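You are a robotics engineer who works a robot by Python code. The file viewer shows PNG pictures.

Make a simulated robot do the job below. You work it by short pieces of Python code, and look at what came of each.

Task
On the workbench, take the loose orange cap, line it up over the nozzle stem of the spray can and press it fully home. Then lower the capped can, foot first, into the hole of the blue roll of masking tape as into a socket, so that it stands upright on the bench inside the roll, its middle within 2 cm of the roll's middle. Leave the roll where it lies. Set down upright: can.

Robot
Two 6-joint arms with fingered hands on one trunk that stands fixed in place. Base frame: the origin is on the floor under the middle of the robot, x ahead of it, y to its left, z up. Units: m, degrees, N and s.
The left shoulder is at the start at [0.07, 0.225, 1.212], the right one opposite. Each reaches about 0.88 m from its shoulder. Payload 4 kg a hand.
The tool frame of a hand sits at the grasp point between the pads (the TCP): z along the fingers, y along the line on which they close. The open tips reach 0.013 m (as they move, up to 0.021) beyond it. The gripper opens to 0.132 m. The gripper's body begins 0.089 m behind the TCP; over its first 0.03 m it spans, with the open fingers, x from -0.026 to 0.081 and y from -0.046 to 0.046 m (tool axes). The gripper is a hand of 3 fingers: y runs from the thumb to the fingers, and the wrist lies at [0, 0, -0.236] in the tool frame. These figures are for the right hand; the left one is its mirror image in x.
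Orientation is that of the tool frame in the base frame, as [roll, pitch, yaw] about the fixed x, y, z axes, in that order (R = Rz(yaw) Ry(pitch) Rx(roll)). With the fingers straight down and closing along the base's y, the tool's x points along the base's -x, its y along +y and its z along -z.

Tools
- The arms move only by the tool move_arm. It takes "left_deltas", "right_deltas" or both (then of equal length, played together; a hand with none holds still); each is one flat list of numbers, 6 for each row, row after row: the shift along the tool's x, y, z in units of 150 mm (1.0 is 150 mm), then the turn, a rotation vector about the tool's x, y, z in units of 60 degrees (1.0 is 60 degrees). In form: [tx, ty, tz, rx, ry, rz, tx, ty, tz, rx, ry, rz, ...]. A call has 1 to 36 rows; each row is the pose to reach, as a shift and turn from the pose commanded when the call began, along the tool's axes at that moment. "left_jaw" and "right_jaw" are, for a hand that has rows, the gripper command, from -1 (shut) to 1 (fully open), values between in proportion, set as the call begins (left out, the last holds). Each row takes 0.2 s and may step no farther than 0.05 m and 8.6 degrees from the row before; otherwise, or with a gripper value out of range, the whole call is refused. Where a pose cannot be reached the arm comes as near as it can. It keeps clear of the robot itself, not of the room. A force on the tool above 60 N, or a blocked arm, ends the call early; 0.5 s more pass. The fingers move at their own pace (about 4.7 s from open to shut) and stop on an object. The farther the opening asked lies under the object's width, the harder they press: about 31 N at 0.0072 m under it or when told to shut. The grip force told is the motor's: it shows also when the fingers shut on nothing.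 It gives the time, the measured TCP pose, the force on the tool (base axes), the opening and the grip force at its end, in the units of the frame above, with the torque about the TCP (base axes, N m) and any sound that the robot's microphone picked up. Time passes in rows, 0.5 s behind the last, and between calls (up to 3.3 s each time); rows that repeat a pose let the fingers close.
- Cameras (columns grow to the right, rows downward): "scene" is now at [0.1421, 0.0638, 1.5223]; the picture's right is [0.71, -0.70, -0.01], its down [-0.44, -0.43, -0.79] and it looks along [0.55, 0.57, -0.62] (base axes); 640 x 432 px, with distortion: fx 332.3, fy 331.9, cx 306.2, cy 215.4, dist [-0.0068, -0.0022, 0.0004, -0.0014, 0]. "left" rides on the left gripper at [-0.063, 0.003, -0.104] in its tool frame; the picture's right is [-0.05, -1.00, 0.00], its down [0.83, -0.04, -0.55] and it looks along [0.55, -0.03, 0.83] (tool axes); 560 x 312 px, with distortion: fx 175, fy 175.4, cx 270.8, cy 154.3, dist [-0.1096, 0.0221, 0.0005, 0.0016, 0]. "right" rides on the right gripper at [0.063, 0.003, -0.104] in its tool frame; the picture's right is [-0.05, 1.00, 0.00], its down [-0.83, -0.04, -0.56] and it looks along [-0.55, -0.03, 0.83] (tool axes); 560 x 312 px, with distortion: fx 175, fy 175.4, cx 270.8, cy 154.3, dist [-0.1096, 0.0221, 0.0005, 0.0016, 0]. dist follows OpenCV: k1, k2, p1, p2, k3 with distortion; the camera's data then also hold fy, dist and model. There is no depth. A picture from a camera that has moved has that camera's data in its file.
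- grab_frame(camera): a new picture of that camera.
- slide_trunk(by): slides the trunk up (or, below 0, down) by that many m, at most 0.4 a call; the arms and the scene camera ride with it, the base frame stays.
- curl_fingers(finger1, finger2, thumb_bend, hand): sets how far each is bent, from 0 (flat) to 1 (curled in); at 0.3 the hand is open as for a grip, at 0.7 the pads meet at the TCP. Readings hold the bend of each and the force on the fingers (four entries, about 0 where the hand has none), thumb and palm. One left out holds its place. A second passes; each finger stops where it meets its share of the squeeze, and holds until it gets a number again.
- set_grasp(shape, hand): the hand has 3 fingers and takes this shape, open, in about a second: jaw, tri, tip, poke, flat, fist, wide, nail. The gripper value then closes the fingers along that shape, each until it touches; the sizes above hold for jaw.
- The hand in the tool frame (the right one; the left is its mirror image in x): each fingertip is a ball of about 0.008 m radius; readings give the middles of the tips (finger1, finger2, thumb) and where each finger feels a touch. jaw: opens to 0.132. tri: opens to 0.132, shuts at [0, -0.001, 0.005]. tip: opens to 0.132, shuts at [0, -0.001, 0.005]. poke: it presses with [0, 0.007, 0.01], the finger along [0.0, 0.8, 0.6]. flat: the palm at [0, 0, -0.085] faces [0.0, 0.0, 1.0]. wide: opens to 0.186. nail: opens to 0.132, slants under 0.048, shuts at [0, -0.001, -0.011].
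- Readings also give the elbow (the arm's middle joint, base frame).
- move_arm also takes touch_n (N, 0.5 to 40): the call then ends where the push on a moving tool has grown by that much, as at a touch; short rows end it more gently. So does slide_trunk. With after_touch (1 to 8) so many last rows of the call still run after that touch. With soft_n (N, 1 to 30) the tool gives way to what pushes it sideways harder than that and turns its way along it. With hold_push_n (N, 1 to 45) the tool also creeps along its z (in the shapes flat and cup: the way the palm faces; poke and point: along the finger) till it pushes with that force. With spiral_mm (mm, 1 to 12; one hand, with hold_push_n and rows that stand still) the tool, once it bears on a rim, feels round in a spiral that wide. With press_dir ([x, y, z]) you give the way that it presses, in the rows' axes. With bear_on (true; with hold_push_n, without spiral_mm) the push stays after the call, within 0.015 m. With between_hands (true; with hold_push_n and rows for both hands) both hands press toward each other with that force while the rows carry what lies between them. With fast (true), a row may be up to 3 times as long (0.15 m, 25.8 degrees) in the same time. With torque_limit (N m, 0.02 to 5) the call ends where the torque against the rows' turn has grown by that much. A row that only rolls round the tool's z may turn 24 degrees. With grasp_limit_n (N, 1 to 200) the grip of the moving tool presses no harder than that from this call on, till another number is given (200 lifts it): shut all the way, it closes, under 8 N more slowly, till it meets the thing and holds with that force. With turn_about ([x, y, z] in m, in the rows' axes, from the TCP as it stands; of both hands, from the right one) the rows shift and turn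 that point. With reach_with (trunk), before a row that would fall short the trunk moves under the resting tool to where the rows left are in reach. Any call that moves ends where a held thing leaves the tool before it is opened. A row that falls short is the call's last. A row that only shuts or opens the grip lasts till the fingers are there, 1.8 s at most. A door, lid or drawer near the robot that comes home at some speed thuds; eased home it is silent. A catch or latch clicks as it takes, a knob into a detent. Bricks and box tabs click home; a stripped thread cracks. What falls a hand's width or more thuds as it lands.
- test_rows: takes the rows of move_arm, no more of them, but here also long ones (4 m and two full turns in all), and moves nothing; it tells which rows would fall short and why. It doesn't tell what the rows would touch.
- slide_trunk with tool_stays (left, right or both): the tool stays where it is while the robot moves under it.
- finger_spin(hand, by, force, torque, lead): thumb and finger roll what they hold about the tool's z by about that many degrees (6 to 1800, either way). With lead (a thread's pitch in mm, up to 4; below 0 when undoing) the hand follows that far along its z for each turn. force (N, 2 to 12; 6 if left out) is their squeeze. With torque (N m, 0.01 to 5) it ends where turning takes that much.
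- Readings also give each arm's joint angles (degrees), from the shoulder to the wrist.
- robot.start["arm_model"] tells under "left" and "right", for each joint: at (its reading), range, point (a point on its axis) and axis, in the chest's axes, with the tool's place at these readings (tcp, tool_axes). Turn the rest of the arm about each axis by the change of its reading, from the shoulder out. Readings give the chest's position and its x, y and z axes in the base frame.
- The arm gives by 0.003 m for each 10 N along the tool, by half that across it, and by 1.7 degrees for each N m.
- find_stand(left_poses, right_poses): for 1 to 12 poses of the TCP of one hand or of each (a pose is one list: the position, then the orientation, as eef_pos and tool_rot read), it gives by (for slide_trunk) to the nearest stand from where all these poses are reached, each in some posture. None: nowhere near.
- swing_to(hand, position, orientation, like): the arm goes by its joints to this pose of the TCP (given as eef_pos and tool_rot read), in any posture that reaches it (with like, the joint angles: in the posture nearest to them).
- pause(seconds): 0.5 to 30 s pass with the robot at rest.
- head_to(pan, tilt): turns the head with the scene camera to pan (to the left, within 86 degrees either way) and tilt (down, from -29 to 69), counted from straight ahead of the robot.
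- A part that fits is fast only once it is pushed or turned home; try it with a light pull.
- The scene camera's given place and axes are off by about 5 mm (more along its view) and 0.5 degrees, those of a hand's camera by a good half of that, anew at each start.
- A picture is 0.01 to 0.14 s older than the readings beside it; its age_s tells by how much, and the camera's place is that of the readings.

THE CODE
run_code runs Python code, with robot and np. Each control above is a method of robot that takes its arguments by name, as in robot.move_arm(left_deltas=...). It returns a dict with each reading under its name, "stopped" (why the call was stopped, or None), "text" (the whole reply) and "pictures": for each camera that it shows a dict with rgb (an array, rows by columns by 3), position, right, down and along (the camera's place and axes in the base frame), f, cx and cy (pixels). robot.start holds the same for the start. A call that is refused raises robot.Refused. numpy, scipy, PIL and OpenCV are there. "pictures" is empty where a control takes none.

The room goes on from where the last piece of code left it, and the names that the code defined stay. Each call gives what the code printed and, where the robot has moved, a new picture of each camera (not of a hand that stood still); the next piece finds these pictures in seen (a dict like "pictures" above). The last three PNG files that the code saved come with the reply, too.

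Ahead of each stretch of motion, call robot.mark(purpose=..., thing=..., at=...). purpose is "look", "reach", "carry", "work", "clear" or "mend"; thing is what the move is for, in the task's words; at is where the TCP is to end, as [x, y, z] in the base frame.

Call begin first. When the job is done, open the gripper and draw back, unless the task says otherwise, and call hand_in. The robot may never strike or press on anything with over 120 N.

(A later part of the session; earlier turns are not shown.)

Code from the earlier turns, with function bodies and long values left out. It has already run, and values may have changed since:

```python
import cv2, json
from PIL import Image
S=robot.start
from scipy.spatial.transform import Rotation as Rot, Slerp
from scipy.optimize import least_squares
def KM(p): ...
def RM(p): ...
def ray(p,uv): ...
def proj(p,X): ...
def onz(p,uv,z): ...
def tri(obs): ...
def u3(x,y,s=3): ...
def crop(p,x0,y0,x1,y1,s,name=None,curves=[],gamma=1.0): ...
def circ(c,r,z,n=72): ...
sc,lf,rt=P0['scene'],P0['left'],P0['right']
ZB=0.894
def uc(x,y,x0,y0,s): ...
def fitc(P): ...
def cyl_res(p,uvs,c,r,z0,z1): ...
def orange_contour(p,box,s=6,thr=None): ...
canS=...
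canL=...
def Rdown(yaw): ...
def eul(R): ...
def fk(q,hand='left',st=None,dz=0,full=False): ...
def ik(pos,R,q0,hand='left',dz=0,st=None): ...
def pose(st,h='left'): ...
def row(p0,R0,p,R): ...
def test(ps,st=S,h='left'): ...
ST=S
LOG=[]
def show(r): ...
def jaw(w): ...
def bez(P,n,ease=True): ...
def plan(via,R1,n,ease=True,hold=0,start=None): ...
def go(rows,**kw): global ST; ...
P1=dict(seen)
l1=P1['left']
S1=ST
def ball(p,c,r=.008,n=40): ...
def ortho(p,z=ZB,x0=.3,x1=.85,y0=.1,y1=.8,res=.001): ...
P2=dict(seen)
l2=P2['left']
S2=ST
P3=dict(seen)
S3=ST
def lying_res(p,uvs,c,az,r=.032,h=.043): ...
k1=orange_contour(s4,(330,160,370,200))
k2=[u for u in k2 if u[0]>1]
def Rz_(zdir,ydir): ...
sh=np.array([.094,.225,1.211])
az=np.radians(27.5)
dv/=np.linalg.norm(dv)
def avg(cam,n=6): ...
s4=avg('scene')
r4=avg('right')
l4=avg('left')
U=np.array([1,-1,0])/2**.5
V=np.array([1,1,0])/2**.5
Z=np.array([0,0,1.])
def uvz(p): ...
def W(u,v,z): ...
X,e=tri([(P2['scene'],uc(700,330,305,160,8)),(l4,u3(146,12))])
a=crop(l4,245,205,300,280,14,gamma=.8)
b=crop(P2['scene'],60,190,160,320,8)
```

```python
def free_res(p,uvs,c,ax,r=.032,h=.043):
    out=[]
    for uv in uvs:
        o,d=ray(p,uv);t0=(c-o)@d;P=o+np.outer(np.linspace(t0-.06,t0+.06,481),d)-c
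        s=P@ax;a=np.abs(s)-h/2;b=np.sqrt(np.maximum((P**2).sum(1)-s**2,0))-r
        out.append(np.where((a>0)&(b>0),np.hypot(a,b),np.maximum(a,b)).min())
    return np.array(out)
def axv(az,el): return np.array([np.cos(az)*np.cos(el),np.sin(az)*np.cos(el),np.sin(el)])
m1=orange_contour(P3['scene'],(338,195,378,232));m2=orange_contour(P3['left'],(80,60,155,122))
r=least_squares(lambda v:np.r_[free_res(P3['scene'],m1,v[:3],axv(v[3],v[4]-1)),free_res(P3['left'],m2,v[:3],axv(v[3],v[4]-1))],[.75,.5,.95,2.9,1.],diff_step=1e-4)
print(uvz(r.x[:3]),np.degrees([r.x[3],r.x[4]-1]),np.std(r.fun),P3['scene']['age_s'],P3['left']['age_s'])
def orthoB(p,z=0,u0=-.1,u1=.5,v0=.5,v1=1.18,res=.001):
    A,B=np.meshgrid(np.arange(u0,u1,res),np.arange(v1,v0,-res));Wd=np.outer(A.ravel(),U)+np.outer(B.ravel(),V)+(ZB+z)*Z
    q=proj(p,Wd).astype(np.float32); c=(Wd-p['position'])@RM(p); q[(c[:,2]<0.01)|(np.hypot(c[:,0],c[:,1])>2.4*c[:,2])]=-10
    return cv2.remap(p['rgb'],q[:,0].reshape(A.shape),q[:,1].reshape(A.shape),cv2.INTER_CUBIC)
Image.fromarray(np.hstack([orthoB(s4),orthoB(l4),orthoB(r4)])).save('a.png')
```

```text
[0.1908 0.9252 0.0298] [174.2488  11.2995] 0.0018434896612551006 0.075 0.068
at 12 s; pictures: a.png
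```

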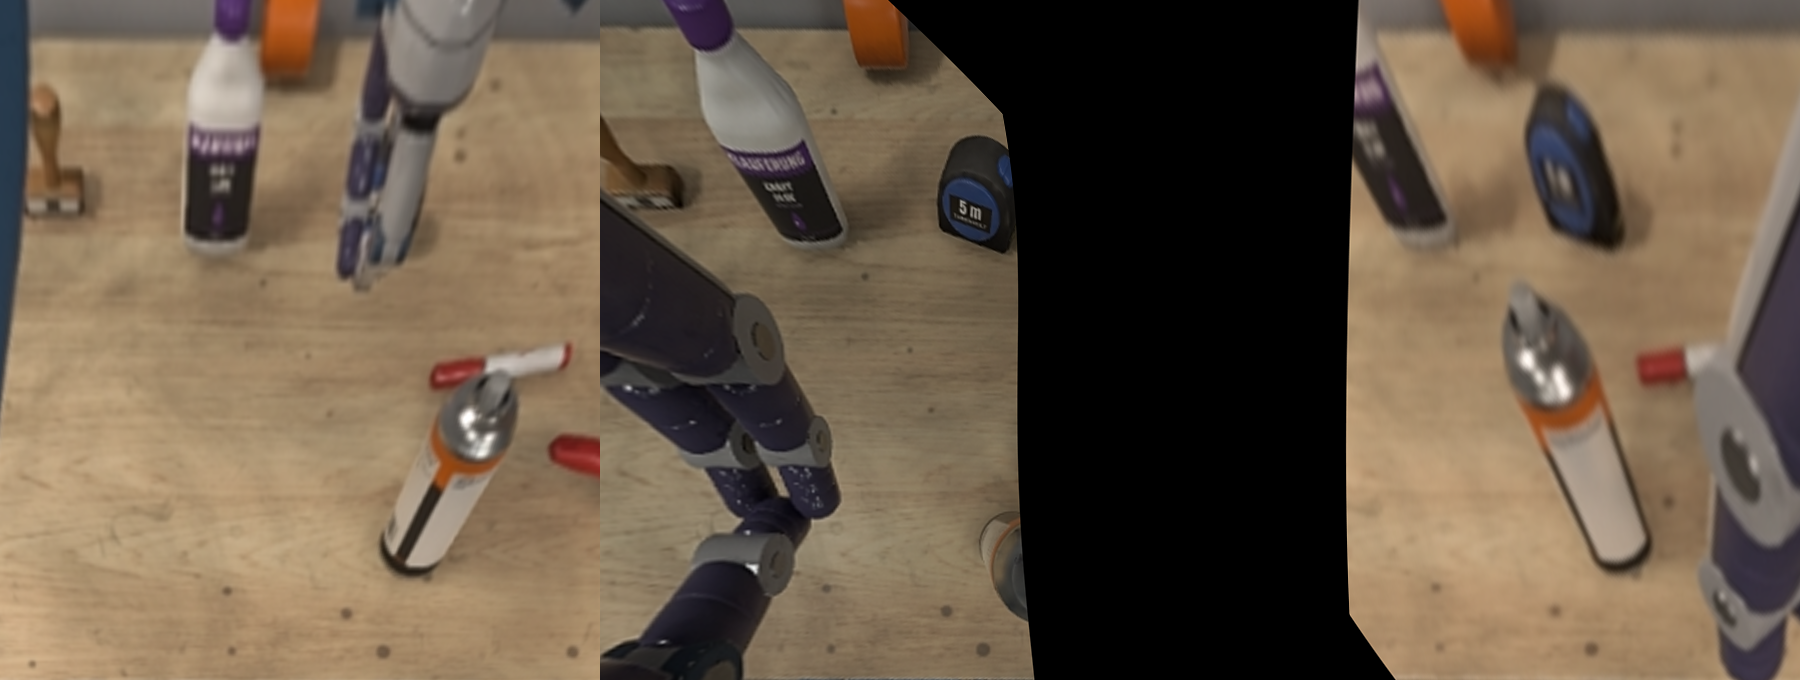

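```python
from scipy.ndimage import gaussian_filter
KP=[(383,652),(346,613),(227,591),(232,651),(572,652),(32,664),(329,413),(307,356),(263,283),(460,156),(455,132),(484,85),(463,507),(403,511),(168,95)]
KUV=np.array([(-.1+x/1000,1.18-y/1000) for x,y in KP])
def findknot(p,uv,w=.012):
    res=.0005;m=.022
    o=orthoB(p,0,uv[0]-m,uv[0]+m-1e-6,uv[1]-m+1e-6,uv[1]+m,res); g=np.log(o.astype(float).mean(2)+1)
    d=gaussian_filter(g,10)-gaussian_filter(g,3.5);k=int((m-w)/res);sub=d[k:-k,k:-k]
    y,x=np.unravel_index(sub.argmax(),sub.shape);y+=k;x+=k
    dx=.5*(d[y,x-1]-d[y,x+1])/(d[y,x-1]-2*d[y,x]+d[y,x+1]-1e-12);dy=.5*(d[y-1,x]-d[y+1,x])/(d[y-1,x]-2*d[y,x]+d[y+1,x]-1e-12)
    X=W(uv[0]-m+(x+np.clip(dx,-1,1))*res,uv[1]+m-(y+np.clip(dy,-1,1))*res,0)
    o=o.copy();cv2.circle(o,(int(x),int(y)),12,(0,255,0),1)
    return proj(p,X)[0],d[y,x],o
views=[s4,r4,lf,l1,l2,l4];F={};sheet=[]
for i,p in enumerate(views):
    rowi=[]
    for j,uv in enumerate(KUV):
        off=np.array([.009,.003]) if i==1 else (np.array([.001,.012*(uv[1]-.55)]) if i>1 else 0)
        q,s,o=findknot(p,uv+off,.008);F[i,j]=q;rowi.append(cv2.resize(o,(120,120)))
    sheet.append(np.hstack(rowi))
Image.fromarray(np.vstack(sheet)).save('a.png')
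```

```text
at 12 s; pictures: a.png
```

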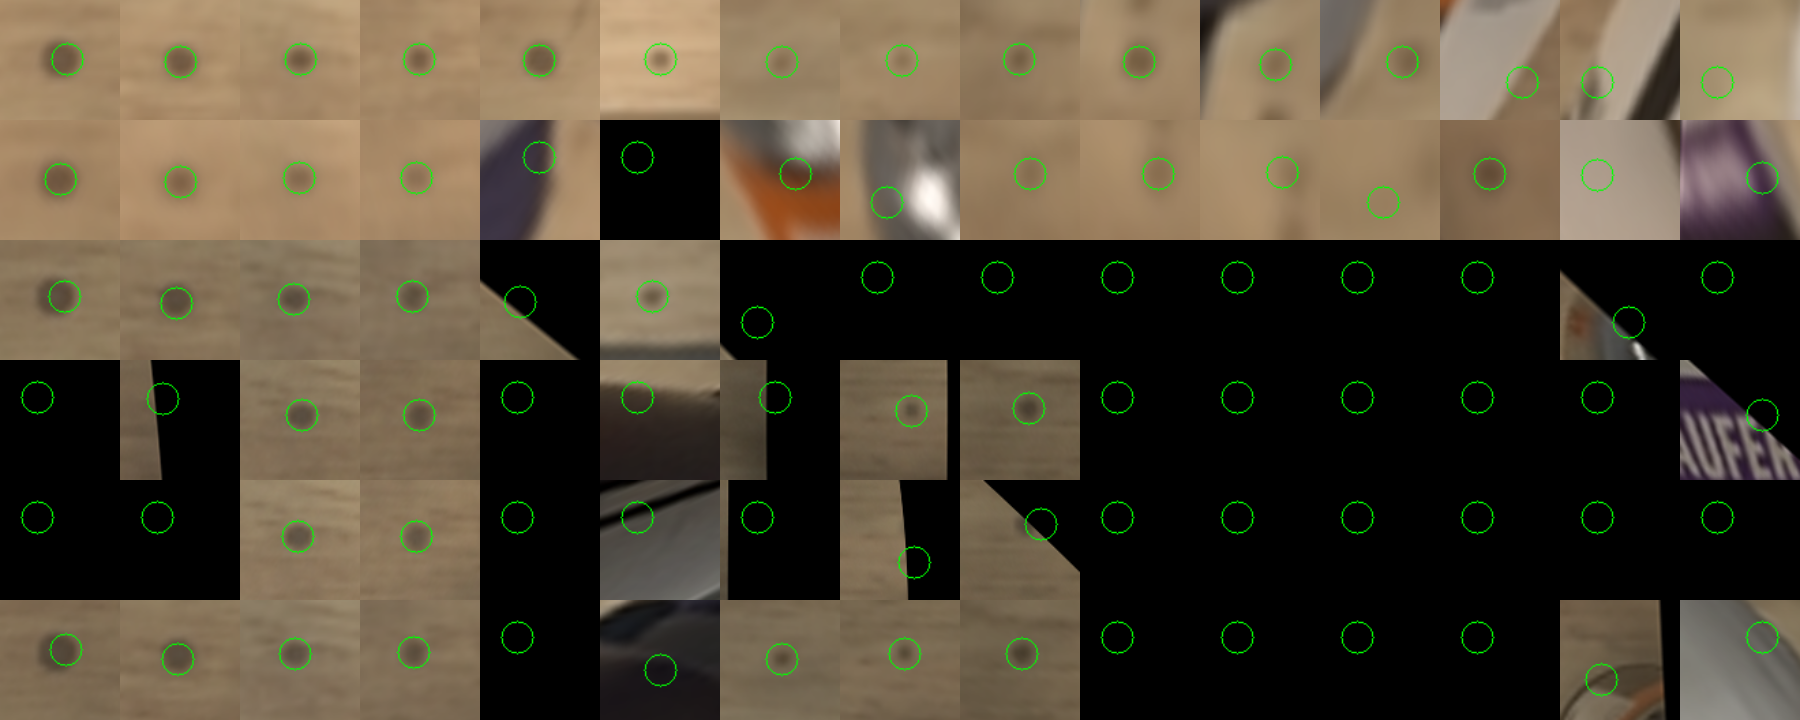

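```python
good={0:[1,2,3,5,6,7,8,9,10],1:[1,2,3,8,9,10],2:[1,2,3,5],3:[2,3,7,8],4:[2,3],5:[1,2,3,6,7,8]}
kind=[0,1,2,2,2,2]
def adj(p,e):
    q=dict(p);M=RM(p);q['position']=np.array(p['position'])+M@e[:3];M=M@Rot.from_rotvec(e[3:]).as_matrix();q['right'],q['down'],q['along']=M.T;return q
wallpts={0:[W(-.05,1.18-.039,0),W(.48,1.18-.041,0)],5:[W(-.08,1.18-.028,0),W(.1,1.18-.029,0)],1:[W(.1,1.18-.031,0),W(.4,1.18-.034,0)]}
wallpx={i:proj(views[i],np.array(w)) for i,w in wallpts.items()}
def ba(x):
    e=x[:18].reshape(3,6);ev=x[18:54].reshape(6,6);dz=x[54];K=KUV+x[55:85].reshape(-1,2);res=[]
    for i,p in enumerate(views):
        q=adj(p,e[kind[i]]+ev[i]);js=good[i]
        res+=list(((proj(q,np.array([W(*K[j],dz) for j in js]))-np.array([F[i,j] for j in js]))/.3).ravel())
        if i in wallpx:
            for uv in wallpx[i]:
                w=uvz(onz(q,uv,ZB+dz));res.append((w[1]-1.145-x[85]+.006*(w[0]-.18))/.002)
    res+=list(e[0]/[.004,.004,.007,.007,.007,.007])+list(e[1]/[.0025,.0025,.004,.004,.004,.004])+list((e[2]-[.002,.001,0,0,0,0])/[.0015,.0015,.003,.004,.004,.004])
    res+=list((ev/[.0008,.0008,.0008,.001,.001,.001]).ravel())+list(x[55:85]/.05)
    return np.array(res)
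r=least_squares(ba,np.zeros(86),x_scale=.001);X=r.x;cov=np.linalg.inv(r.jac.T@r.jac)
print(X[:18].reshape(3,6),'dz',X[54],np.sqrt(cov[54,54]),'wall',1.145+X[85],np.sqrt(cov[85,85]),'cost',r.cost)
EC=X[:18].reshape(3,6);EV=X[18:54].reshape(6,6);ZT=ZB+X[54];KW=np.array([W(*k,X[54]) for k in KUV+X[55:85].reshape(-1,2)])
for i,k in((0,k1),(5,k2)):
    q=adj(views[i],EC[kind[i]]+EV[i])
    r=least_squares(lambda v:lying_res(q,k,np.array([v[0],v[1],ZT+.032]),v[2]),[.92,.66,2.35],diff_step=1e-4);print(uvz(np.r_[r.x[:2],ZT]),np.degrees(r.x[2]),np.std(r.fun))
for i,k,h in((0,canS,.125),(2,canL,.115)):
    q=adj(views[i],EC[kind[i]]+EV[i]);r=least_squares(lambda v:cyl_res(q,k,v[:2],v[2],ZT,ZT+h),[.65,.22,.03]);print('can',r.x,np.std(r.fun))
```

```text
[[ 0.0002 -0.     -0.0016  0.005   0.0047  0.0016]
 [ 0.0018 -0.0014 -0.0032  0.001   0.0039 -0.0022]
 [ 0.0026 -0.     -0.0021  0.0021 -0.0005  0.0002]] dz 0.004117590879723328 0.0023292279860395466 wall 1.1447208631521044 0.00293238497035012 cost 8.888352263936444
[0.1887 1.117  0.0041] 138.23760649053634 0.0008830720913115145
[0.1878 1.1188 0.0041] 133.23330989202398 0.00036715005150187276
can [0.6719 0.226  0.0317] 0.0008995256824893105
can [0.6702 0.2261 0.0324] 0.00026827469741709384
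at 12 s; pictures: none, as the robot has not moved
```

```python
fk0=fk
C0=np.array(S['chest axes']).T
def fk(q,hand='left',st=None,dz=0,full=False):
    p,R,pts=fk0(q,hand,S,0,True); sft=C0[:,2]*dz
    p=C0@(p+sft);R=Rot.from_matrix(C0)*R;pts=(pts+sft)@C0.T
    return (p,R,pts) if full else (p,R)
def Rk(phi,psi=0,roll=0):
    # tool z pitched phi below horizontal, heading psi left of the bench's depth axis; y in the vertical plane
    h=np.cos(np.radians(psi))*V-np.sin(np.radians(psi))*U;c,s=np.cos(np.radians(phi)),np.sin(np.radians(phi))
    return Rz_(c*h-s*Z,s*h+c*Z)*Rot.from_euler('z',roll,degrees=True)
ZB=0.897;CAN=np.array([.6707,.2262]);E=.113
def tcpL(L,R): return L-R.apply([0,-.0325,E])
for dz in (-.1,-.13,-.16):
  q=np.array(S3['left_joint angles'])
  print('dz',dz)
  for n,p,R in [('can',np.r_[CAN,ZB+E],Rk(90)),('up',np.r_[CAN,ZB+E+.04],Rk(90)),('a',tcpL(W(.24,.70,.06),Rk(70)),Rk(70)),('b',tcpL(W(.205,.80,.07),Rk(45)),Rk(45)),('c',tcpL(W(.2,.9,.08),Rk(25)),Rk(25)),('d',tcpL(W(.2,1.0,.08),Rk(12)),Rk(12)),('e',tcpL(W(.2,1.08,.075),Rk(6)),Rk(6)),('f',tcpL(W(.2,1.125,.064),Rk(5)),Rk(5)),('g',tcpL(W(.2,1.135,.064),Rk(5)),Rk(5))]:
    q,e=ik(p,R,q,dz=dz);pts=fk(q,dz=dz,full=True)[2]
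    print(n,q.round(0),round(e,4),'wrist',uvz(pts[5]),'d',round(np.linalg.norm(pts[5]-pts[1]),3),'elbow',uvz(pts[3]))
```

```text
dz -0.1
can [131.   0.   0.  54.  -0. -76.  45.] 0.0 wrist [0.3143 0.6342 0.3494] d 0.596 elbow [0.092  0.411  0.3982]
up [132.   0.   0.  49.  -0. -82.  45.] 0.0 wrist [0.3143 0.6342 0.3894] d 0.607 elbow [0.0896 0.4085 0.403 ]
a [148.   5.   0.  74. -20. -59.  50.] 0.0 wrist [0.24   0.611  0.3994] d 0.546 elbow [0.0266 0.3837 0.4659]
b [153.   7.   0.  94. -63. -37.  85.] 0.0 wrist [0.205  0.5759 0.34  ] d 0.481 elbow [0.0037 0.3734 0.4817]
c [ 144.   10.    0.   94. -110.  -41.  126.] 0.0 wrist [0.2    0.5971 0.2571] d 0.479 elbow [0.0194 0.4152 0.4466]
d [ 128.   15.    0.   79. -130.  -47.  138.] 0.0 wrist [0.2    0.665  0.1845] d 0.533 elbow [0.0367 0.4694 0.3759]
e [ 112.   17.    0.   55. -132.  -42.  137.] 0.0 wrist [0.2    0.736  0.1439] d 0.596 elbow [0.0496 0.5    0.2965]
f [  97.   17.    0.   27. -118.  -32.  123.] 0.0 wrist [0.2    0.7798 0.1269] d 0.636 elbow [0.0552 0.5095 0.2141]
g [  89.   17.    0.   11. -103.  -28.  108.] 0.0023 wrist [0.1984 0.7879 0.1272] d 0.643 elbow [0.0528 0.5076 0.1695]
dz -0.13
can [132.   0.   0.  50.  -0. -81.  45.] 0.0 wrist [0.3143 0.6342 0.3494] d 0.605 elbow [0.0899 0.4088 0.3708]
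up [132.   0.   0.  43.  -0. -88.  45.] 0.0 wrist [0.3143 0.6342 0.3894] d 0.617 elbow [0.0897 0.4087 0.3711]
a [149.   5.   0.  70. -19. -64.  49.] 0.0 wrist [0.24   0.611  0.3994] d 0.558 elbow [0.0243 0.3796 0.4387]
b [155.   6.   0.  91. -58. -40.  79.] 0.0 wrist [0.205  0.5759 0.34  ] d 0.491 elbow [-0.0026  0.3648  0.4579]
c [ 147.   10.    0.   93. -105.  -41.  119.] 0.0 wrist [0.2    0.5971 0.2571] d 0.484 elbow [0.0109 0.4051 0.4274]
d [ 131.   15.    0.   79. -127.  -45.  134.] 0.0 wrist [0.2    0.665  0.1845] d 0.533 elbow [0.0292 0.4617 0.3608]
e [ 116.   17.    0.   55. -130.  -41.  133.] 0.0 wrist [0.2    0.736  0.1439] d 0.595 elbow [0.0444 0.4956 0.284 ]
f [ 101.   18.    0.   29. -117.  -32.  121.] 0.0 wrist [0.2    0.7798 0.1269] d 0.634 elbow [0.0529 0.5085 0.2067]
g [ 91.  17.   0.  11. -99. -28. 103.] 0.0002 wrist [0.1999 0.7897 0.1269] d 0.643 elbow [0.0531 0.508  0.1545]
dz -0.16
can [132.   0.   0.  44.  -0. -86.  45.] 0.0 wrist [0.3143 0.6342 0.3494] d 0.615 elbow [0.0895 0.4084 0.3401]
up [130.   0.   0.  34.  -0. -95.  45.] 0.0 wrist [0.3143 0.6342 0.3894] d 0.629 elbow [0.0929 0.4118 0.333 ]
a [149.   4.   0.  65. -18. -69.  47.] 0.0 wrist [0.24   0.611  0.3994] d 0.571 elbow [0.0237 0.3771 0.4097]
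b [157.   6.   0.  88. -53. -43.  73.] 0.0 wrist [0.205  0.5759 0.34  ] d 0.502 elbow [-0.0077  0.3573  0.4327]
c [149.   9.   0.  91. -99. -40. 113.] 0.0 wrist [0.2    0.5971 0.2571] d 0.49 elbow [0.0035 0.3954 0.4065]
d [ 134.   14.    0.   78. -124.  -44.  129.] 0.0 wrist [0.2    0.665  0.1845] d 0.535 elbow [0.0223 0.4538 0.3439]
e [ 119.   17.    0.   55. -127.  -39.  129.] 0.0 wrist [0.2    0.736  0.1439] d 0.594 elbow [0.0395 0.4908 0.2693]
f [ 104.   18.    0.   30. -115.  -31.  116.] 0.0 wrist [0.2    0.7798 0.1269] d 0.633 elbow [0.0505 0.5065 0.1944]
g [  97.   18.    0.   16. -100.  -28.  102.] 0.0 wrist [0.2    0.7898 0.1268] d 0.642 elbow [0.0527 0.5084 0.1537]
at 12 s; pictures: none, as the robot has not moved
```

```python
robot.mark(purpose='mend',thing='spray can (to reach the orange cap that rolled away)',at=[float(CAN[0]),float(CAN[1]),ZB+E])
r=go(plan([[CAN[0],CAN[1],1.115],[CAN[0],CAN[1],1.085]],Rk(90),14),left_jaw=jaw(.095))
```

```text
stopped: None
time_s: 14.9
left_eef_pos: [0.6682, 0.2264, 1.0841]
left_tool_rot: [179.9, 0.1, 135.0]
left_contact_force: [-0.1, -0.4, 0.1]
left_wrist_torque: [-0.02, -0.02, 0.02]
left_opening: 0.0947
left_finger_force: 0.1
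left_shape: jaw
left_bend: [0.41, 0.41, 0.41]
left_finger forces: [0.0, 0.0, 0.0, 0.1, 0.1, 0.1]
left_fingertips: [[-0.0115, 0.0553, 0.0056], [0.0117, 0.0551, 0.0055], [0.0001, -0.0559, 0.0045]]
left_joint angles: [131.6, 0.1, 0.0, 59.5, -0.1, -70.8, 44.9]
left_elbow: [0.3316, 0.228, 1.4046]
left joints allow a turn about the tool's z of: [210.0, -120.0]
trunk travel left (down, up): [-0.745, 0.095]
chest position: [0.0234, 0.0006, 1.2107]
chest axes: [[0.9998, 0.0, -0.0192], [0.0, 1.0, -0.0001], [0.0192, 0.0001, 0.9998]]
at 15 s; pictures: scene, left
```

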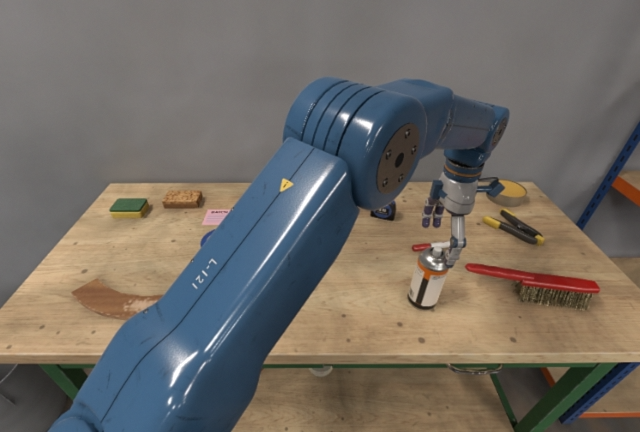

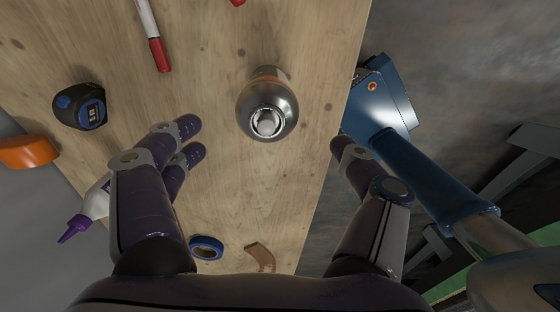

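```python
S5=ST;l5=avg('left');s5=avg('scene');L5=adj(l5,EC[2])
p,R=pose(S5);print(R.inv().apply(l5['position']-p))
crop(L5,222,55,312,152,14,'a.png',[circ(CAN,.0325,ZB),circ(CAN,.0325,ZB+.125),circ(CAN,.008,ZB+.157,24),circ(CAN,.014,ZB+.145,36)],gamma=.7)
crop(L5,0,70,150,250,7,'b.png',gamma=.7);
```

```text
[-0.0631  0.0043 -0.1058]
at 15 s; pictures: a.png, b.png
```

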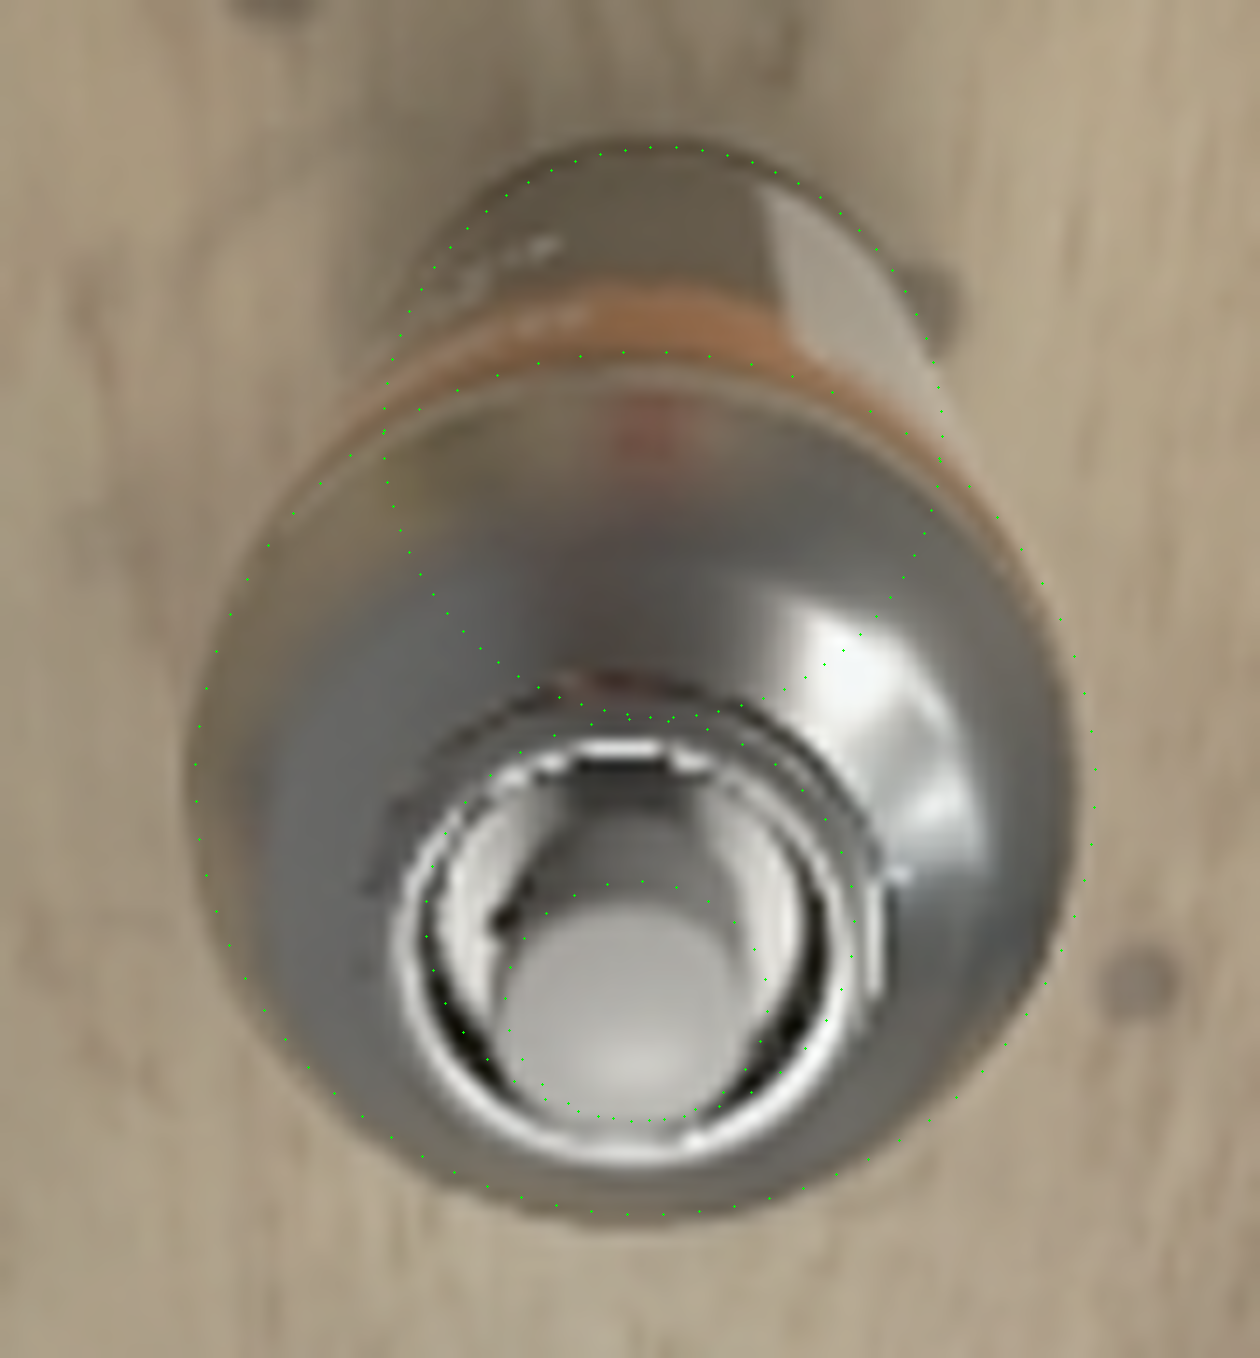

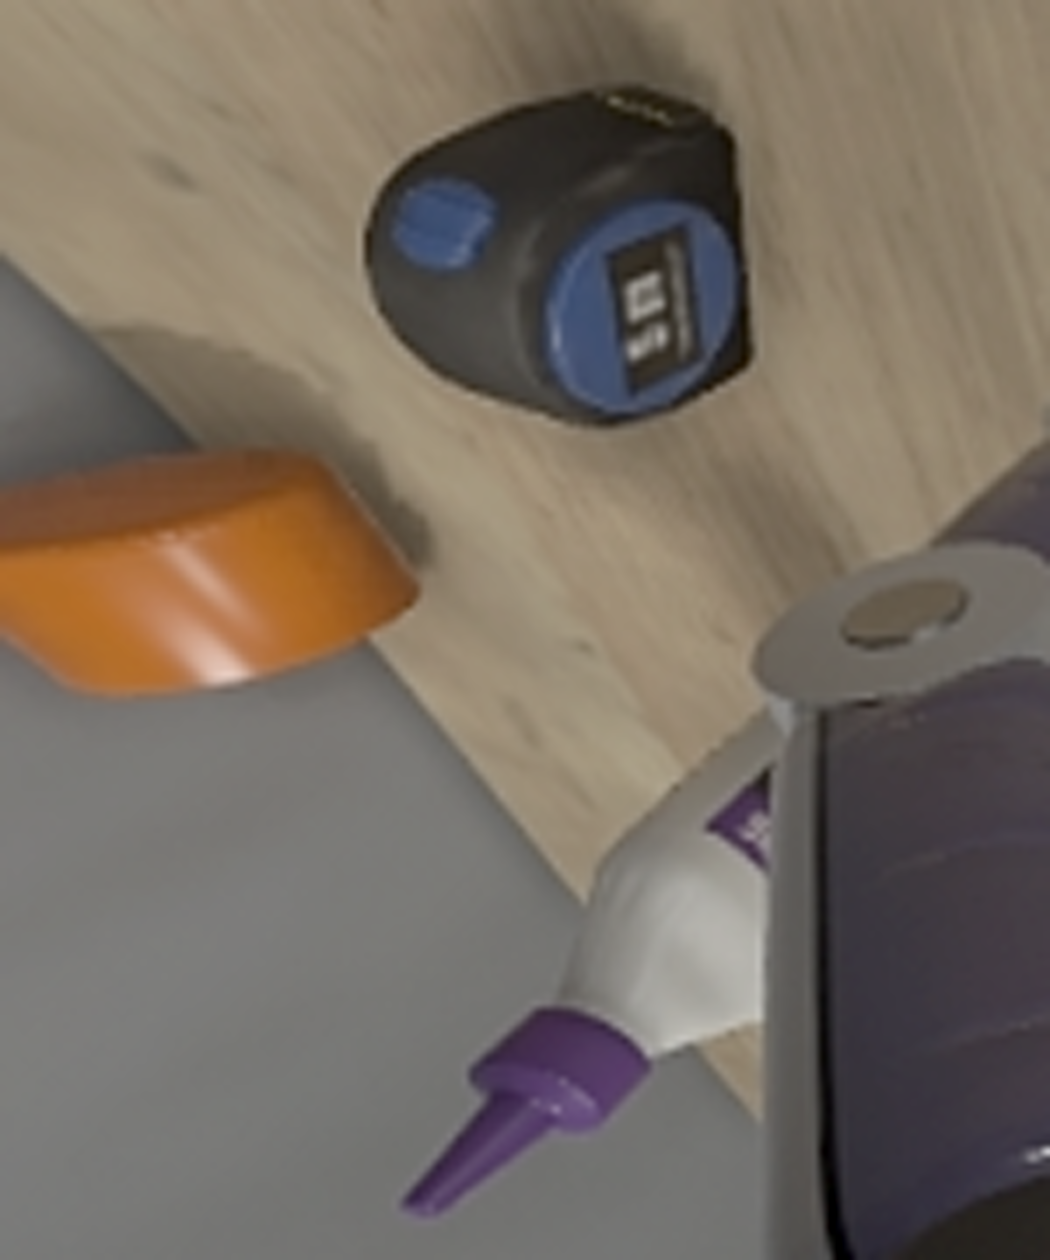

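```python
MR=Rot.concatenate([pose(st)[1].inv()*Rot.from_matrix(RM(l)) for st,l in((S,lf),(S1,l1),(S2,l2),(S5,l5))]).mean();MP=np.array([-.0626,.003,-.104])
def campose(l):
    R=Rot.from_matrix(RM(l))*MR.inv();return np.array(l['position'])-R.apply(MP),R
def cur(): return campose(robot.grab_frame(camera='left')['pictures']['left'])
def brief(r):
    print('t',r['time_s'],r['stopped'],r['left_eef_pos'],r['left_tool_rot'],'F',r.get('left_mean force',r['left_contact_force']),'T',r['left_wrist_torque'],'open',r['left_opening'],r['left_finger forces'],'\n   tips',r['left_fingertips'],'touch',r.get('left_touch'),r.get('heard',''))
def go(rows,**kw):
    global ST
    r=robot.move_arm(left_deltas=rows,**kw); ST=r; LOG.append(r); brief(r); return r
def wait(s):
    global ST
    r=robot.pause(seconds=s); ST=r; LOG.append(r); brief(r); return r
CAN=np.array([.6707,.2272]);print(cur()[0],fk(ST['left_joint angles'])[0])
r=go(plan([[*CAN,1.06],[*CAN,ZB+E]],Rk(90),6,start=cur()))
r=go([0.]*6,left_jaw=-1,grasp_limit_n=18)
la=avg('left',3)
r=go(plan([[*CAN,ZB+E+.003]],None,2,hold=6,start=cur()))
```

```text
[0.6693 0.2268 1.0859] [0.6694 0.2258 1.085 ]
t 16.7 None [0.6708, 0.2255, 1.0074] [-180.0, 0.0, 135.0] F [-0.5, 0.4, 0.6] T [0.02, -0.01, 0.03] open 0.0947 [0.0, 0.1, 0.0, 0.0, 0.0, 0.0] 
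   tips [[-0.0115, 0.0553, 0.0056], [0.0117, 0.0551, 0.0055], [0.0001, -0.0559, 0.0045]] touch None 
t 18.8 None [0.6711, 0.2255, 1.0076] [-180.0, 0.1, 135.0] F [0.17, -0.09, -0.03] T [0.0, -0.01, 0.01] open 0.0583 [8.9, 7.8, 0.0, 0.1, 16.5, 0.1] 
   tips [[-0.0119, 0.0356, 0.0048], [0.0127, 0.0349, 0.0055], [-0.0001, -0.0399, 0.005]] touch [[-0.0104, 0.0315, 0.0049], [0.0091, 0.0303, 0.005], [-0.0007, -0.0338, 0.0032]] 
t 20.5 None [0.6705, 0.2262, 1.0128] [-180.0, 0.1, 135.0] F [-0.08, -0.09, -2.82] T [-0.01, -0.01, 0.0] open 0.058 [9.2, 8.3, 0.1, 0.0, 17.3, 0.0] 
   tips [[-0.0119, 0.0356, 0.0048], [0.0127, 0.0349, 0.0055], [-0.0001, -0.0399, 0.005]] touch [[-0.0115, 0.0301, 0.0051], [0.0091, 0.0302, 0.0047], [-0.0013, -0.034, 0.0038]]
at 21 s; pictures: scene, left
```

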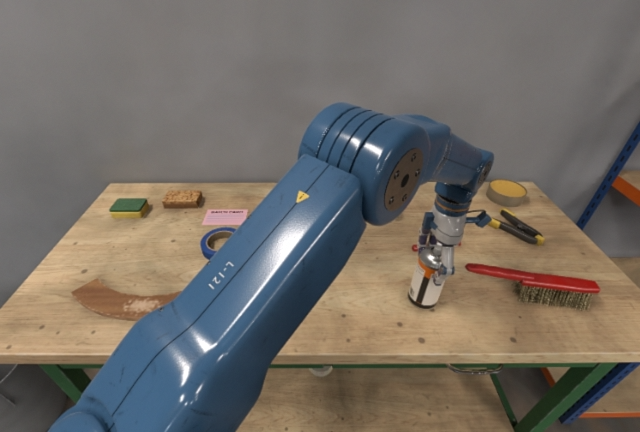

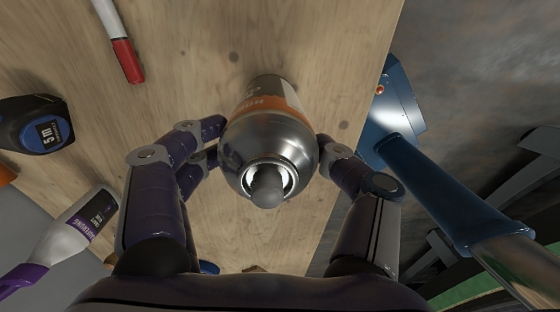

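```python
lb=avg('left',3)
r=wait(4)
lc=avg('left',3)
def shift(a,b,box):
    x0,y0,x1,y1=box
    A=a['rgb'].astype(np.float32).mean(2);B=b['rgb'].astype(np.float32).mean(2);m=25
    T=cv2.resize(A[y0:y1,x0:x1],None,fx=8,fy=8,interpolation=cv2.INTER_CUBIC);I=cv2.resize(B[y0-m:y1+m,x0-m:x1+m],None,fx=8,fy=8,interpolation=cv2.INTER_CUBIC)
    c=cv2.matchTemplate(I,T,cv2.TM_CCOEFF_NORMED);y,x=np.unravel_index(c.argmax(),c.shape);return (float(x/8-m),float(y/8-m),round(float(c.max()),2))
NB=(238,155,298,210)
print(shift(la,lb,NB),shift(lb,lc,NB),shift(lb,lc,(235,72,305,115)))
print([campose(l)[0] for l in(la,lb,lc)])
Image.fromarray(np.hstack([crop(l,165,60,370,220,3,gamma=.7) for l in(la,lb,lc)])).save('a.png')
```

```text
t 24.5 None [0.6705, 0.2262, 1.0128] [-180.0, 0.1, 135.0] F [0.01, -0.08, -2.91] T [0.01, 0.03, 0.01] open 0.058 [9.3, 8.3, 0.0, 0.0, 17.3, 0.1] 
   tips [[-0.0119, 0.0356, 0.0048], [0.0127, 0.0349, 0.0055], [-0.0001, -0.0399, 0.005]] touch [[-0.0113, 0.0299, 0.0049], [0.0095, 0.0296, 0.0056], [-0.0007, -0.0339, 0.0039]] 
(0.125, -0.875, 0.99) (0.0, 0.0, 1.0) (0.0, 0.0, 1.0)
[array([0.6709, 0.2278, 1.0078]), array([0.6718, 0.2256, 1.0145]), array([0.6718, 0.2256, 1.0145])]
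at 25 s; pictures: scene, a.png
```

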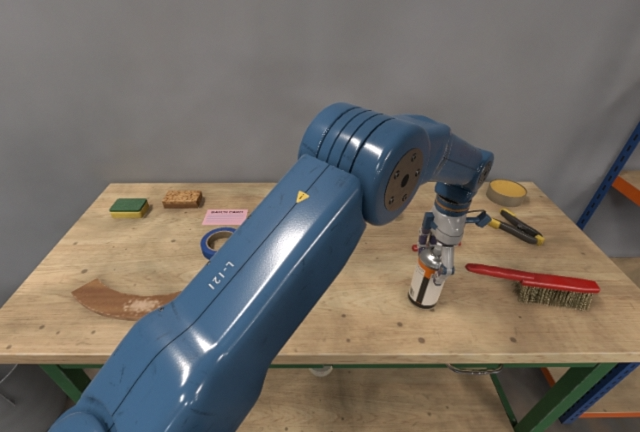

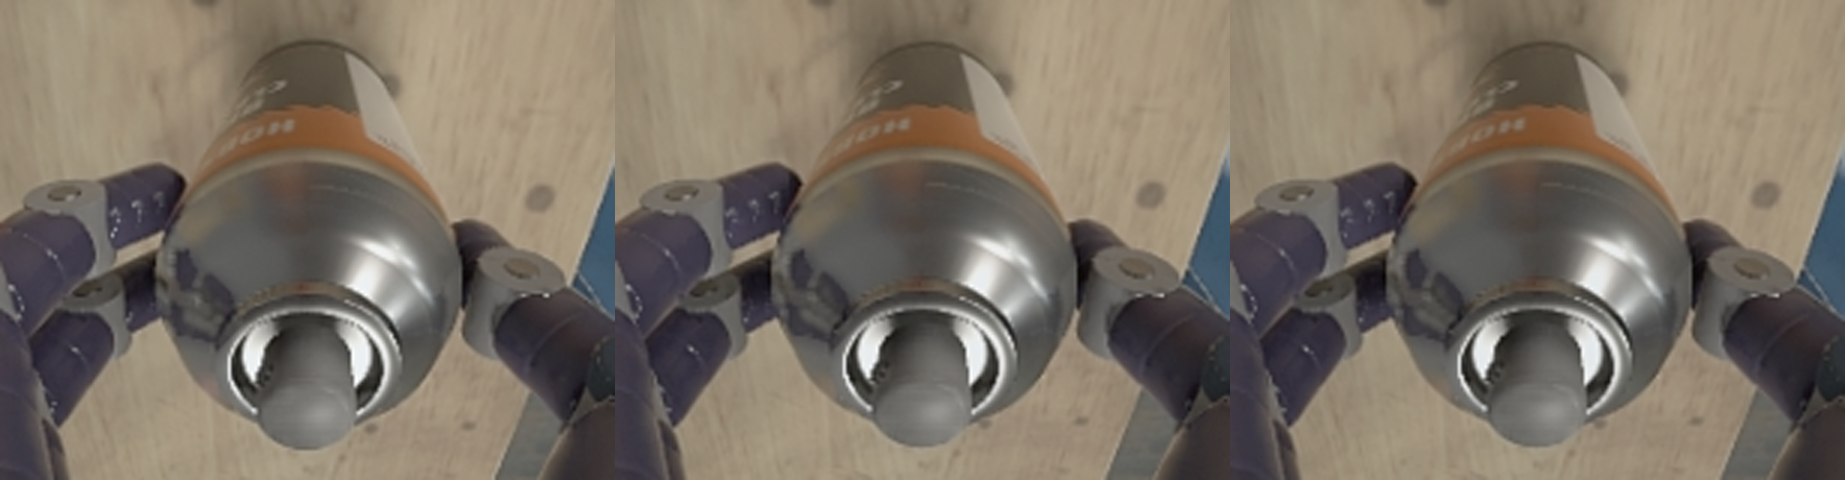

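```python
def cur():
    a=campose(robot.grab_frame(camera='left')['pictures']['left']);b=pose(ST)
    dz=ST['trunk travel left (down, up)'][1];c=fk(ST['left_joint angles'],dz=.095-dz)
    return (a[0]+b[0]+c[0])/3,Rot.concatenate([a[1],b[1],c[1]]).mean()
E=.111
R45=Rk(45);t=tcpL(W(.21,.80,.03),R45);c=cur()
robot.mark(purpose='mend',thing='orange cap (roll it back with the can)',at=[float(x) for x in t])
r=go(plan([c[0]+[0,0,.03],t+[0,0,.015],t],R45,12,start=c))
r=robot.slide_trunk(by=-.16,tool_stays='left');ST=r;show(r)
ld=avg('left',3);print(shift(lc,ld,NB),shift(lc,ld,(235,72,305,115)));print(campose(ld)[0],fk(ST['left_joint angles'],dz=-.16)[0],t)
```

```text
t 27.3 None [0.6754, 0.3785, 1.0269] [135.2, 0.1, 134.9] F [-0.4, 0.0, -3.4] T [-0.08, 0.08, 0.03] open 0.0581 [9.0, 8.1, 0.0, 0.0, 19.0, 0.1] 
   tips [[-0.0123, 0.0358, 0.0054], [0.0127, 0.0349, 0.0055], [-0.0001, -0.0399, 0.005]] touch [[-0.0106, 0.0306, 0.0051], [0.0089, 0.0294, 0.0053], [-0.0012, -0.0338, 0.0038]] 
stopped: None
time_s: 30.2
left_eef_pos: [0.674, 0.3781, 1.0281]
left_tool_rot: [135.1, 0.1, 134.9]
left_contact_force: [-0.8, -0.6, -2.9]
left_wrist_torque: [-0.05, 0.07, -0.01]
left_opening: 0.0581
left_finger_force: 18.0
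left_shape: jaw
left_bend: [0.53, 0.54, 0.51]
left_finger forces: [9.0, 8.2, 0.0, 0.1, 18.9, 0.0]
left_fingertips: [[-0.0123, 0.0358, 0.0054], [0.0127, 0.0349, 0.0055], [-0.0001, -0.0399, 0.005]]
left_touch: [[-0.0101, 0.03, 0.0055], [0.0089, 0.0297, 0.0047], [-0.0017, -0.0338, 0.0042]]
left_joint angles: [153.9, 5.7, 0.0, 91.4, -58.4, -39.0, 80.8]
left_elbow: [0.2377, 0.2576, 1.3261]
trunk travel left (down, up): [-0.585, 0.255]
chest position: [0.0209, -0.0006, 1.0522]
chest axes: [[0.9998, 0.0, -0.0196], [0.0, 1.0, -0.0003], [0.0196, 0.0003, 0.9998]]
(-11.25, 5.375, 0.36) (15.75, 18.5, 0.61)
[0.6738 0.3769 1.0288] [0.6726 0.3768 1.0286] [0.6749 0.3779 1.0285]
at 30 s; pictures: scene, right, left
```

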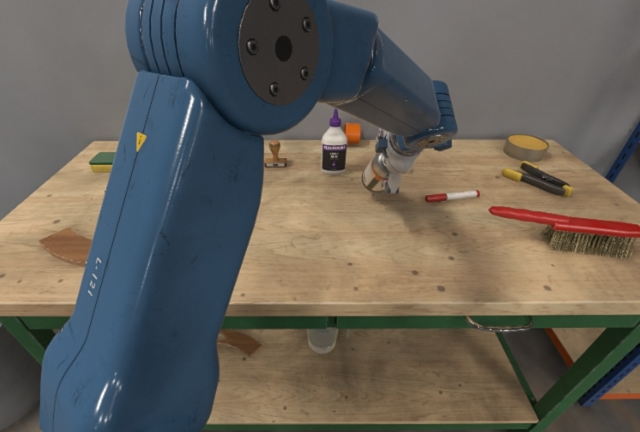

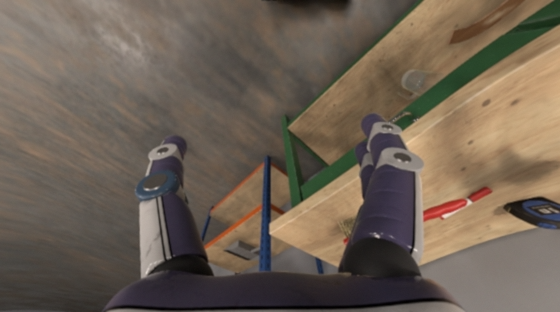

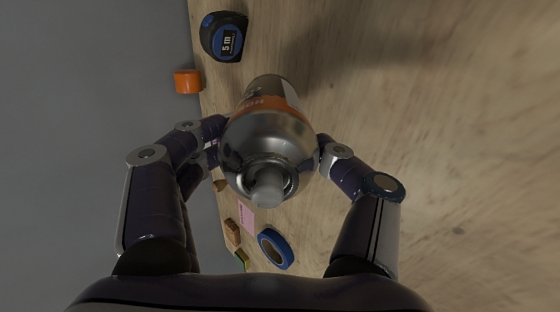

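```python
S6=ST;l6=ld;s6=avg('scene');L6=adj(l6,EC[2]);SC6=adj(s6,EC[0])
def cancurves(l,off=(0,0,0)):
    p,R=campose(l);return [p+R.apply(circ((off[0],off[1]),r,E-h+off[2])) for r,h in((.0325,0),(.0325,.125),(.008,.157))]
Image.fromarray(np.hstack([crop(adj(l,EC[2]),165,0,370,220,4,None,cancurves(l),gamma=.7) for l in(lc,l6)])).save('a.png')
k5=[u for u in orange_contour(l5,(0,125,70,178)) if u[0]>1];k6=orange_contour(l6,(165,60,212,102),thr=.22);ks=orange_contour(s6,(340,115,370,150))
for obs in ([(L5,k5)],[(L6,k6)],[(SC6,ks)],[(L5,k5),(L6,k6)]):
    r=least_squares(lambda v:np.concatenate([lying_res(p,k,np.array([v[0],v[1],ZB+.032]),v[2]) for p,k in obs]),[.92,.66,2.35],diff_step=1e-4);print(uvz(np.r_[r.x[:2],ZB]),np.degrees(r.x[2]),np.std(r.fun))
obs=[(L5,k5),(L6,k6),(adj(l4,EC[2]),k2)]
r=least_squares(lambda v:np.concatenate([lying_res(p,k,v[:3],v[3],v[4]) for p,k in obs]),[.92,.66,.93,2.35,.032],diff_step=1e-4);print('free z',uvz(r.x[:3]),np.degrees(r.x[3]),r.x[4],np.std(r.fun))
for vv in (1.11,1.115,1.12,1.125,1.13):
    print(vv,test([(tcpL(W(.2,.9,.08),Rk(15)),Rk(15)),(tcpL(W(.2,1.0,.08),Rk(6)),Rk(6)),(tcpL(W(.2,vv,.066),Rk(4)),Rk(4))],st=ST).split('\n')[0])
```

```text
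[0.1891 1.1227 0.    ] 134.8097087270169 0.0026411080398988872
[0.1853 1.1287 0.    ] 135.0895642362935 0.0005750872674221876
[0.1923 1.1223 0.    ] 135.37334727183534 0.002465737642576028
[0.1869 1.1264 0.    ] 135.4257408201551 0.0021642593655640733
free z [0.1866 1.1261 0.0311] 134.12202838879807 0.03249069360872227 0.0020738018266396744
1.11 every row is in reach
1.115 every row is in reach
1.12 left hand would fall short: row 3 (row 3: the arm is stretched; short by 0.004 m and 0.0 degrees; no clear posture reaches the last pose from here; with reach_with the robot looks for a place from which the rows are in reach)
1.125 left hand would fall short: row 3 (row 3: the arm is stretched; short by 0.009 m and 0.0 degrees; no clear posture reaches the last pose from here; with reach_with the robot looks for a place from which the rows are in reach)
1.13 left hand would fall short: row 3 (row 3: the arm is stretched; short by 0.014 m and 0.0 degrees; no clear posture reaches the last pose from here; with reach_with the robot looks for a place from which the rows are in reach)
at 30 s; pictures: scene, a.png
```

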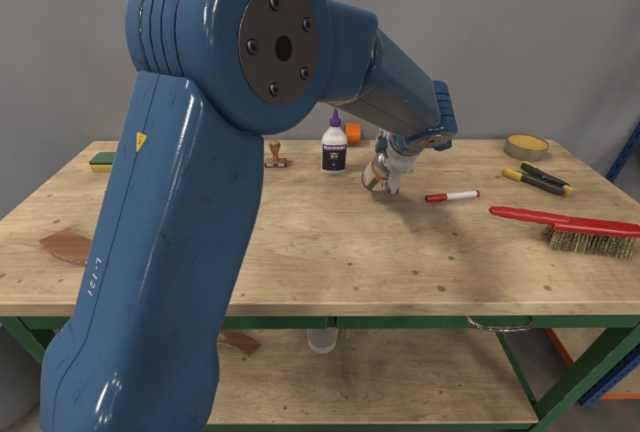

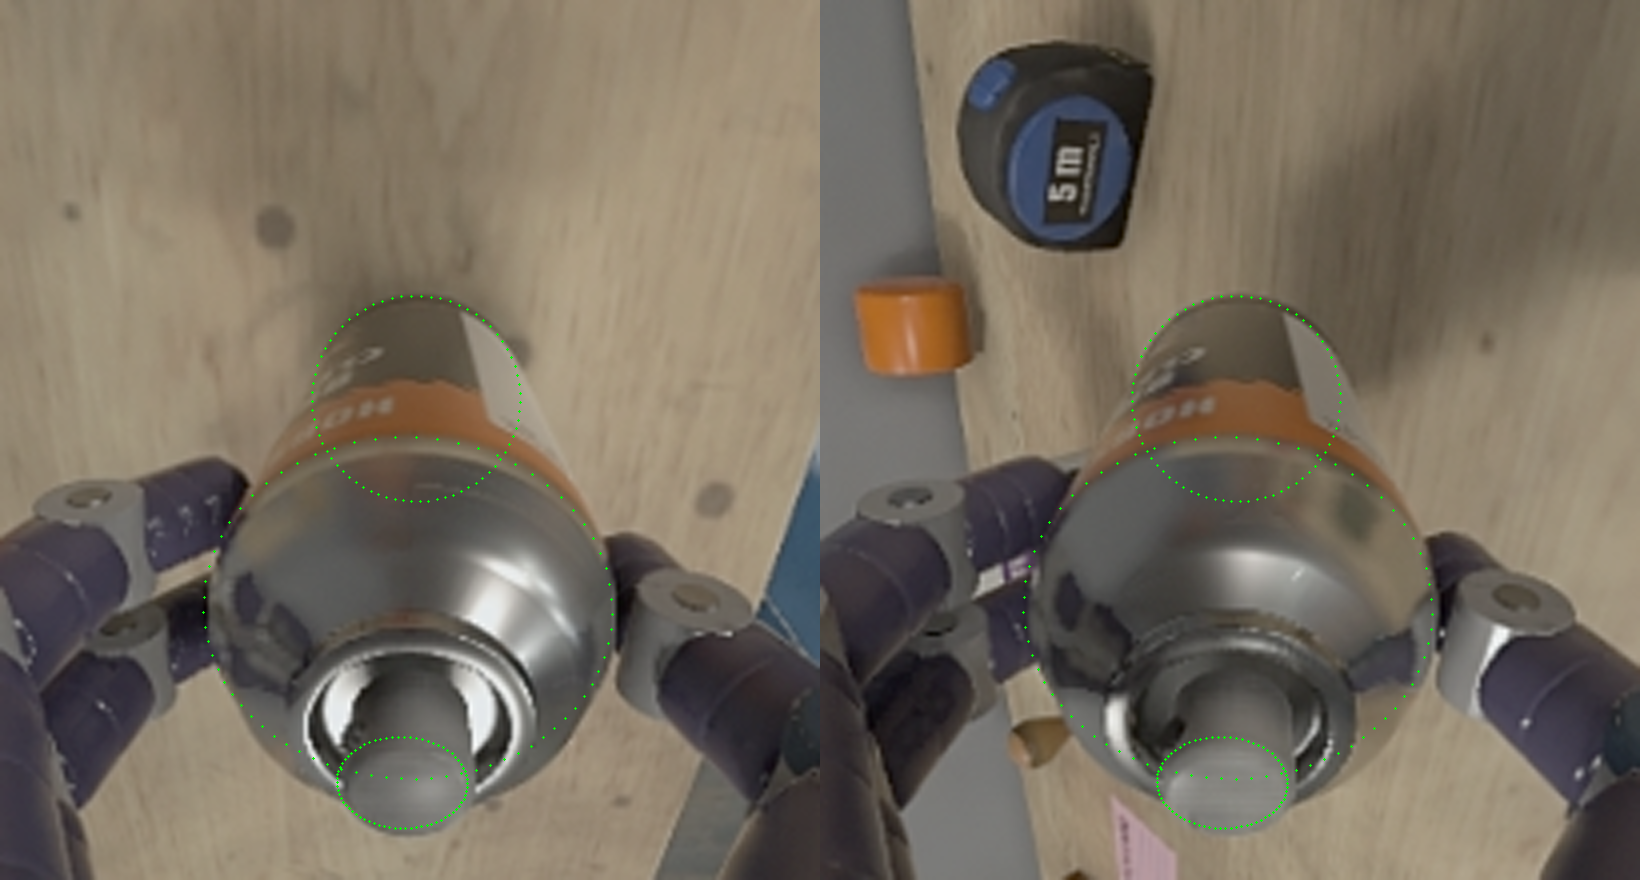

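```python
def planL(Ls,phis,n,hold=0,ease=True,psis=(0,0)):
    p0,R0=cur();L0=p0+R0.apply([0,-.0325,E]);ps,u=bez([L0]+list(Ls),n,ease)
    sl=Slerp([0,1],Rot.concatenate([R0,Rk(phis,psis[1])]))
    rows=[row(p0,R0,tcpL(L,sl(min(a,1))),sl(min(a,1))) for L,a in zip(ps,u)];rows+=[rows[-1]]*hold
    return [float(x) for r in rows for x in r]
def Lnow():
    p,R=cur();return uvz(p+R.apply([0,-.0325,E]))
robot.mark(purpose='mend',thing='orange cap (roll it back with the can)',at=[float(x) for x in tcpL(W(.2,1.116,.064),Rk(4))])
r=go(planL([W(.2,.90,.075)],8,12,hold=2));print(Lnow(),r['left_joint angles'])
l7=avg('left',3);s7=avg('scene',3);L7=adj(l7,EC[2]);SC7=adj(s7,EC[0])
crop(L7,165,0,370,220,5,'a.png',cancurves(l7),gamma=.7)
gl=W(.118,.95,0)
crop(SC7,300,90,430,200,9,'b.png',[circ(gl,.034,ZB),circ(gl,.034,ZB+.095)]+cancurves(l7));
```

```text
t 33.2 None [0.7045, 0.4209, 1.0183] [97.9, 0.2, 135.2] F [0.11, 0.13, -2.55] T [-0.08, 0.08, 0.0] open 0.0581 [8.8, 7.9, 0.0, 0.1, 19.4, 0.1] 
   tips [[-0.0123, 0.0358, 0.0054], [0.0127, 0.0349, 0.0055], [-0.0001, -0.0399, 0.005]] touch [[-0.0118, 0.0299, 0.0053], [0.0089, 0.0301, 0.0055], [-0.001, -0.0353, 0.0037]] 
[0.1996 0.9006 0.074 ] [141.8, 6.0, 0.0, 101.7, -128.4, -57.9, 147.1]
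at 33 s; pictures: scene, left, a.png, b.png
```

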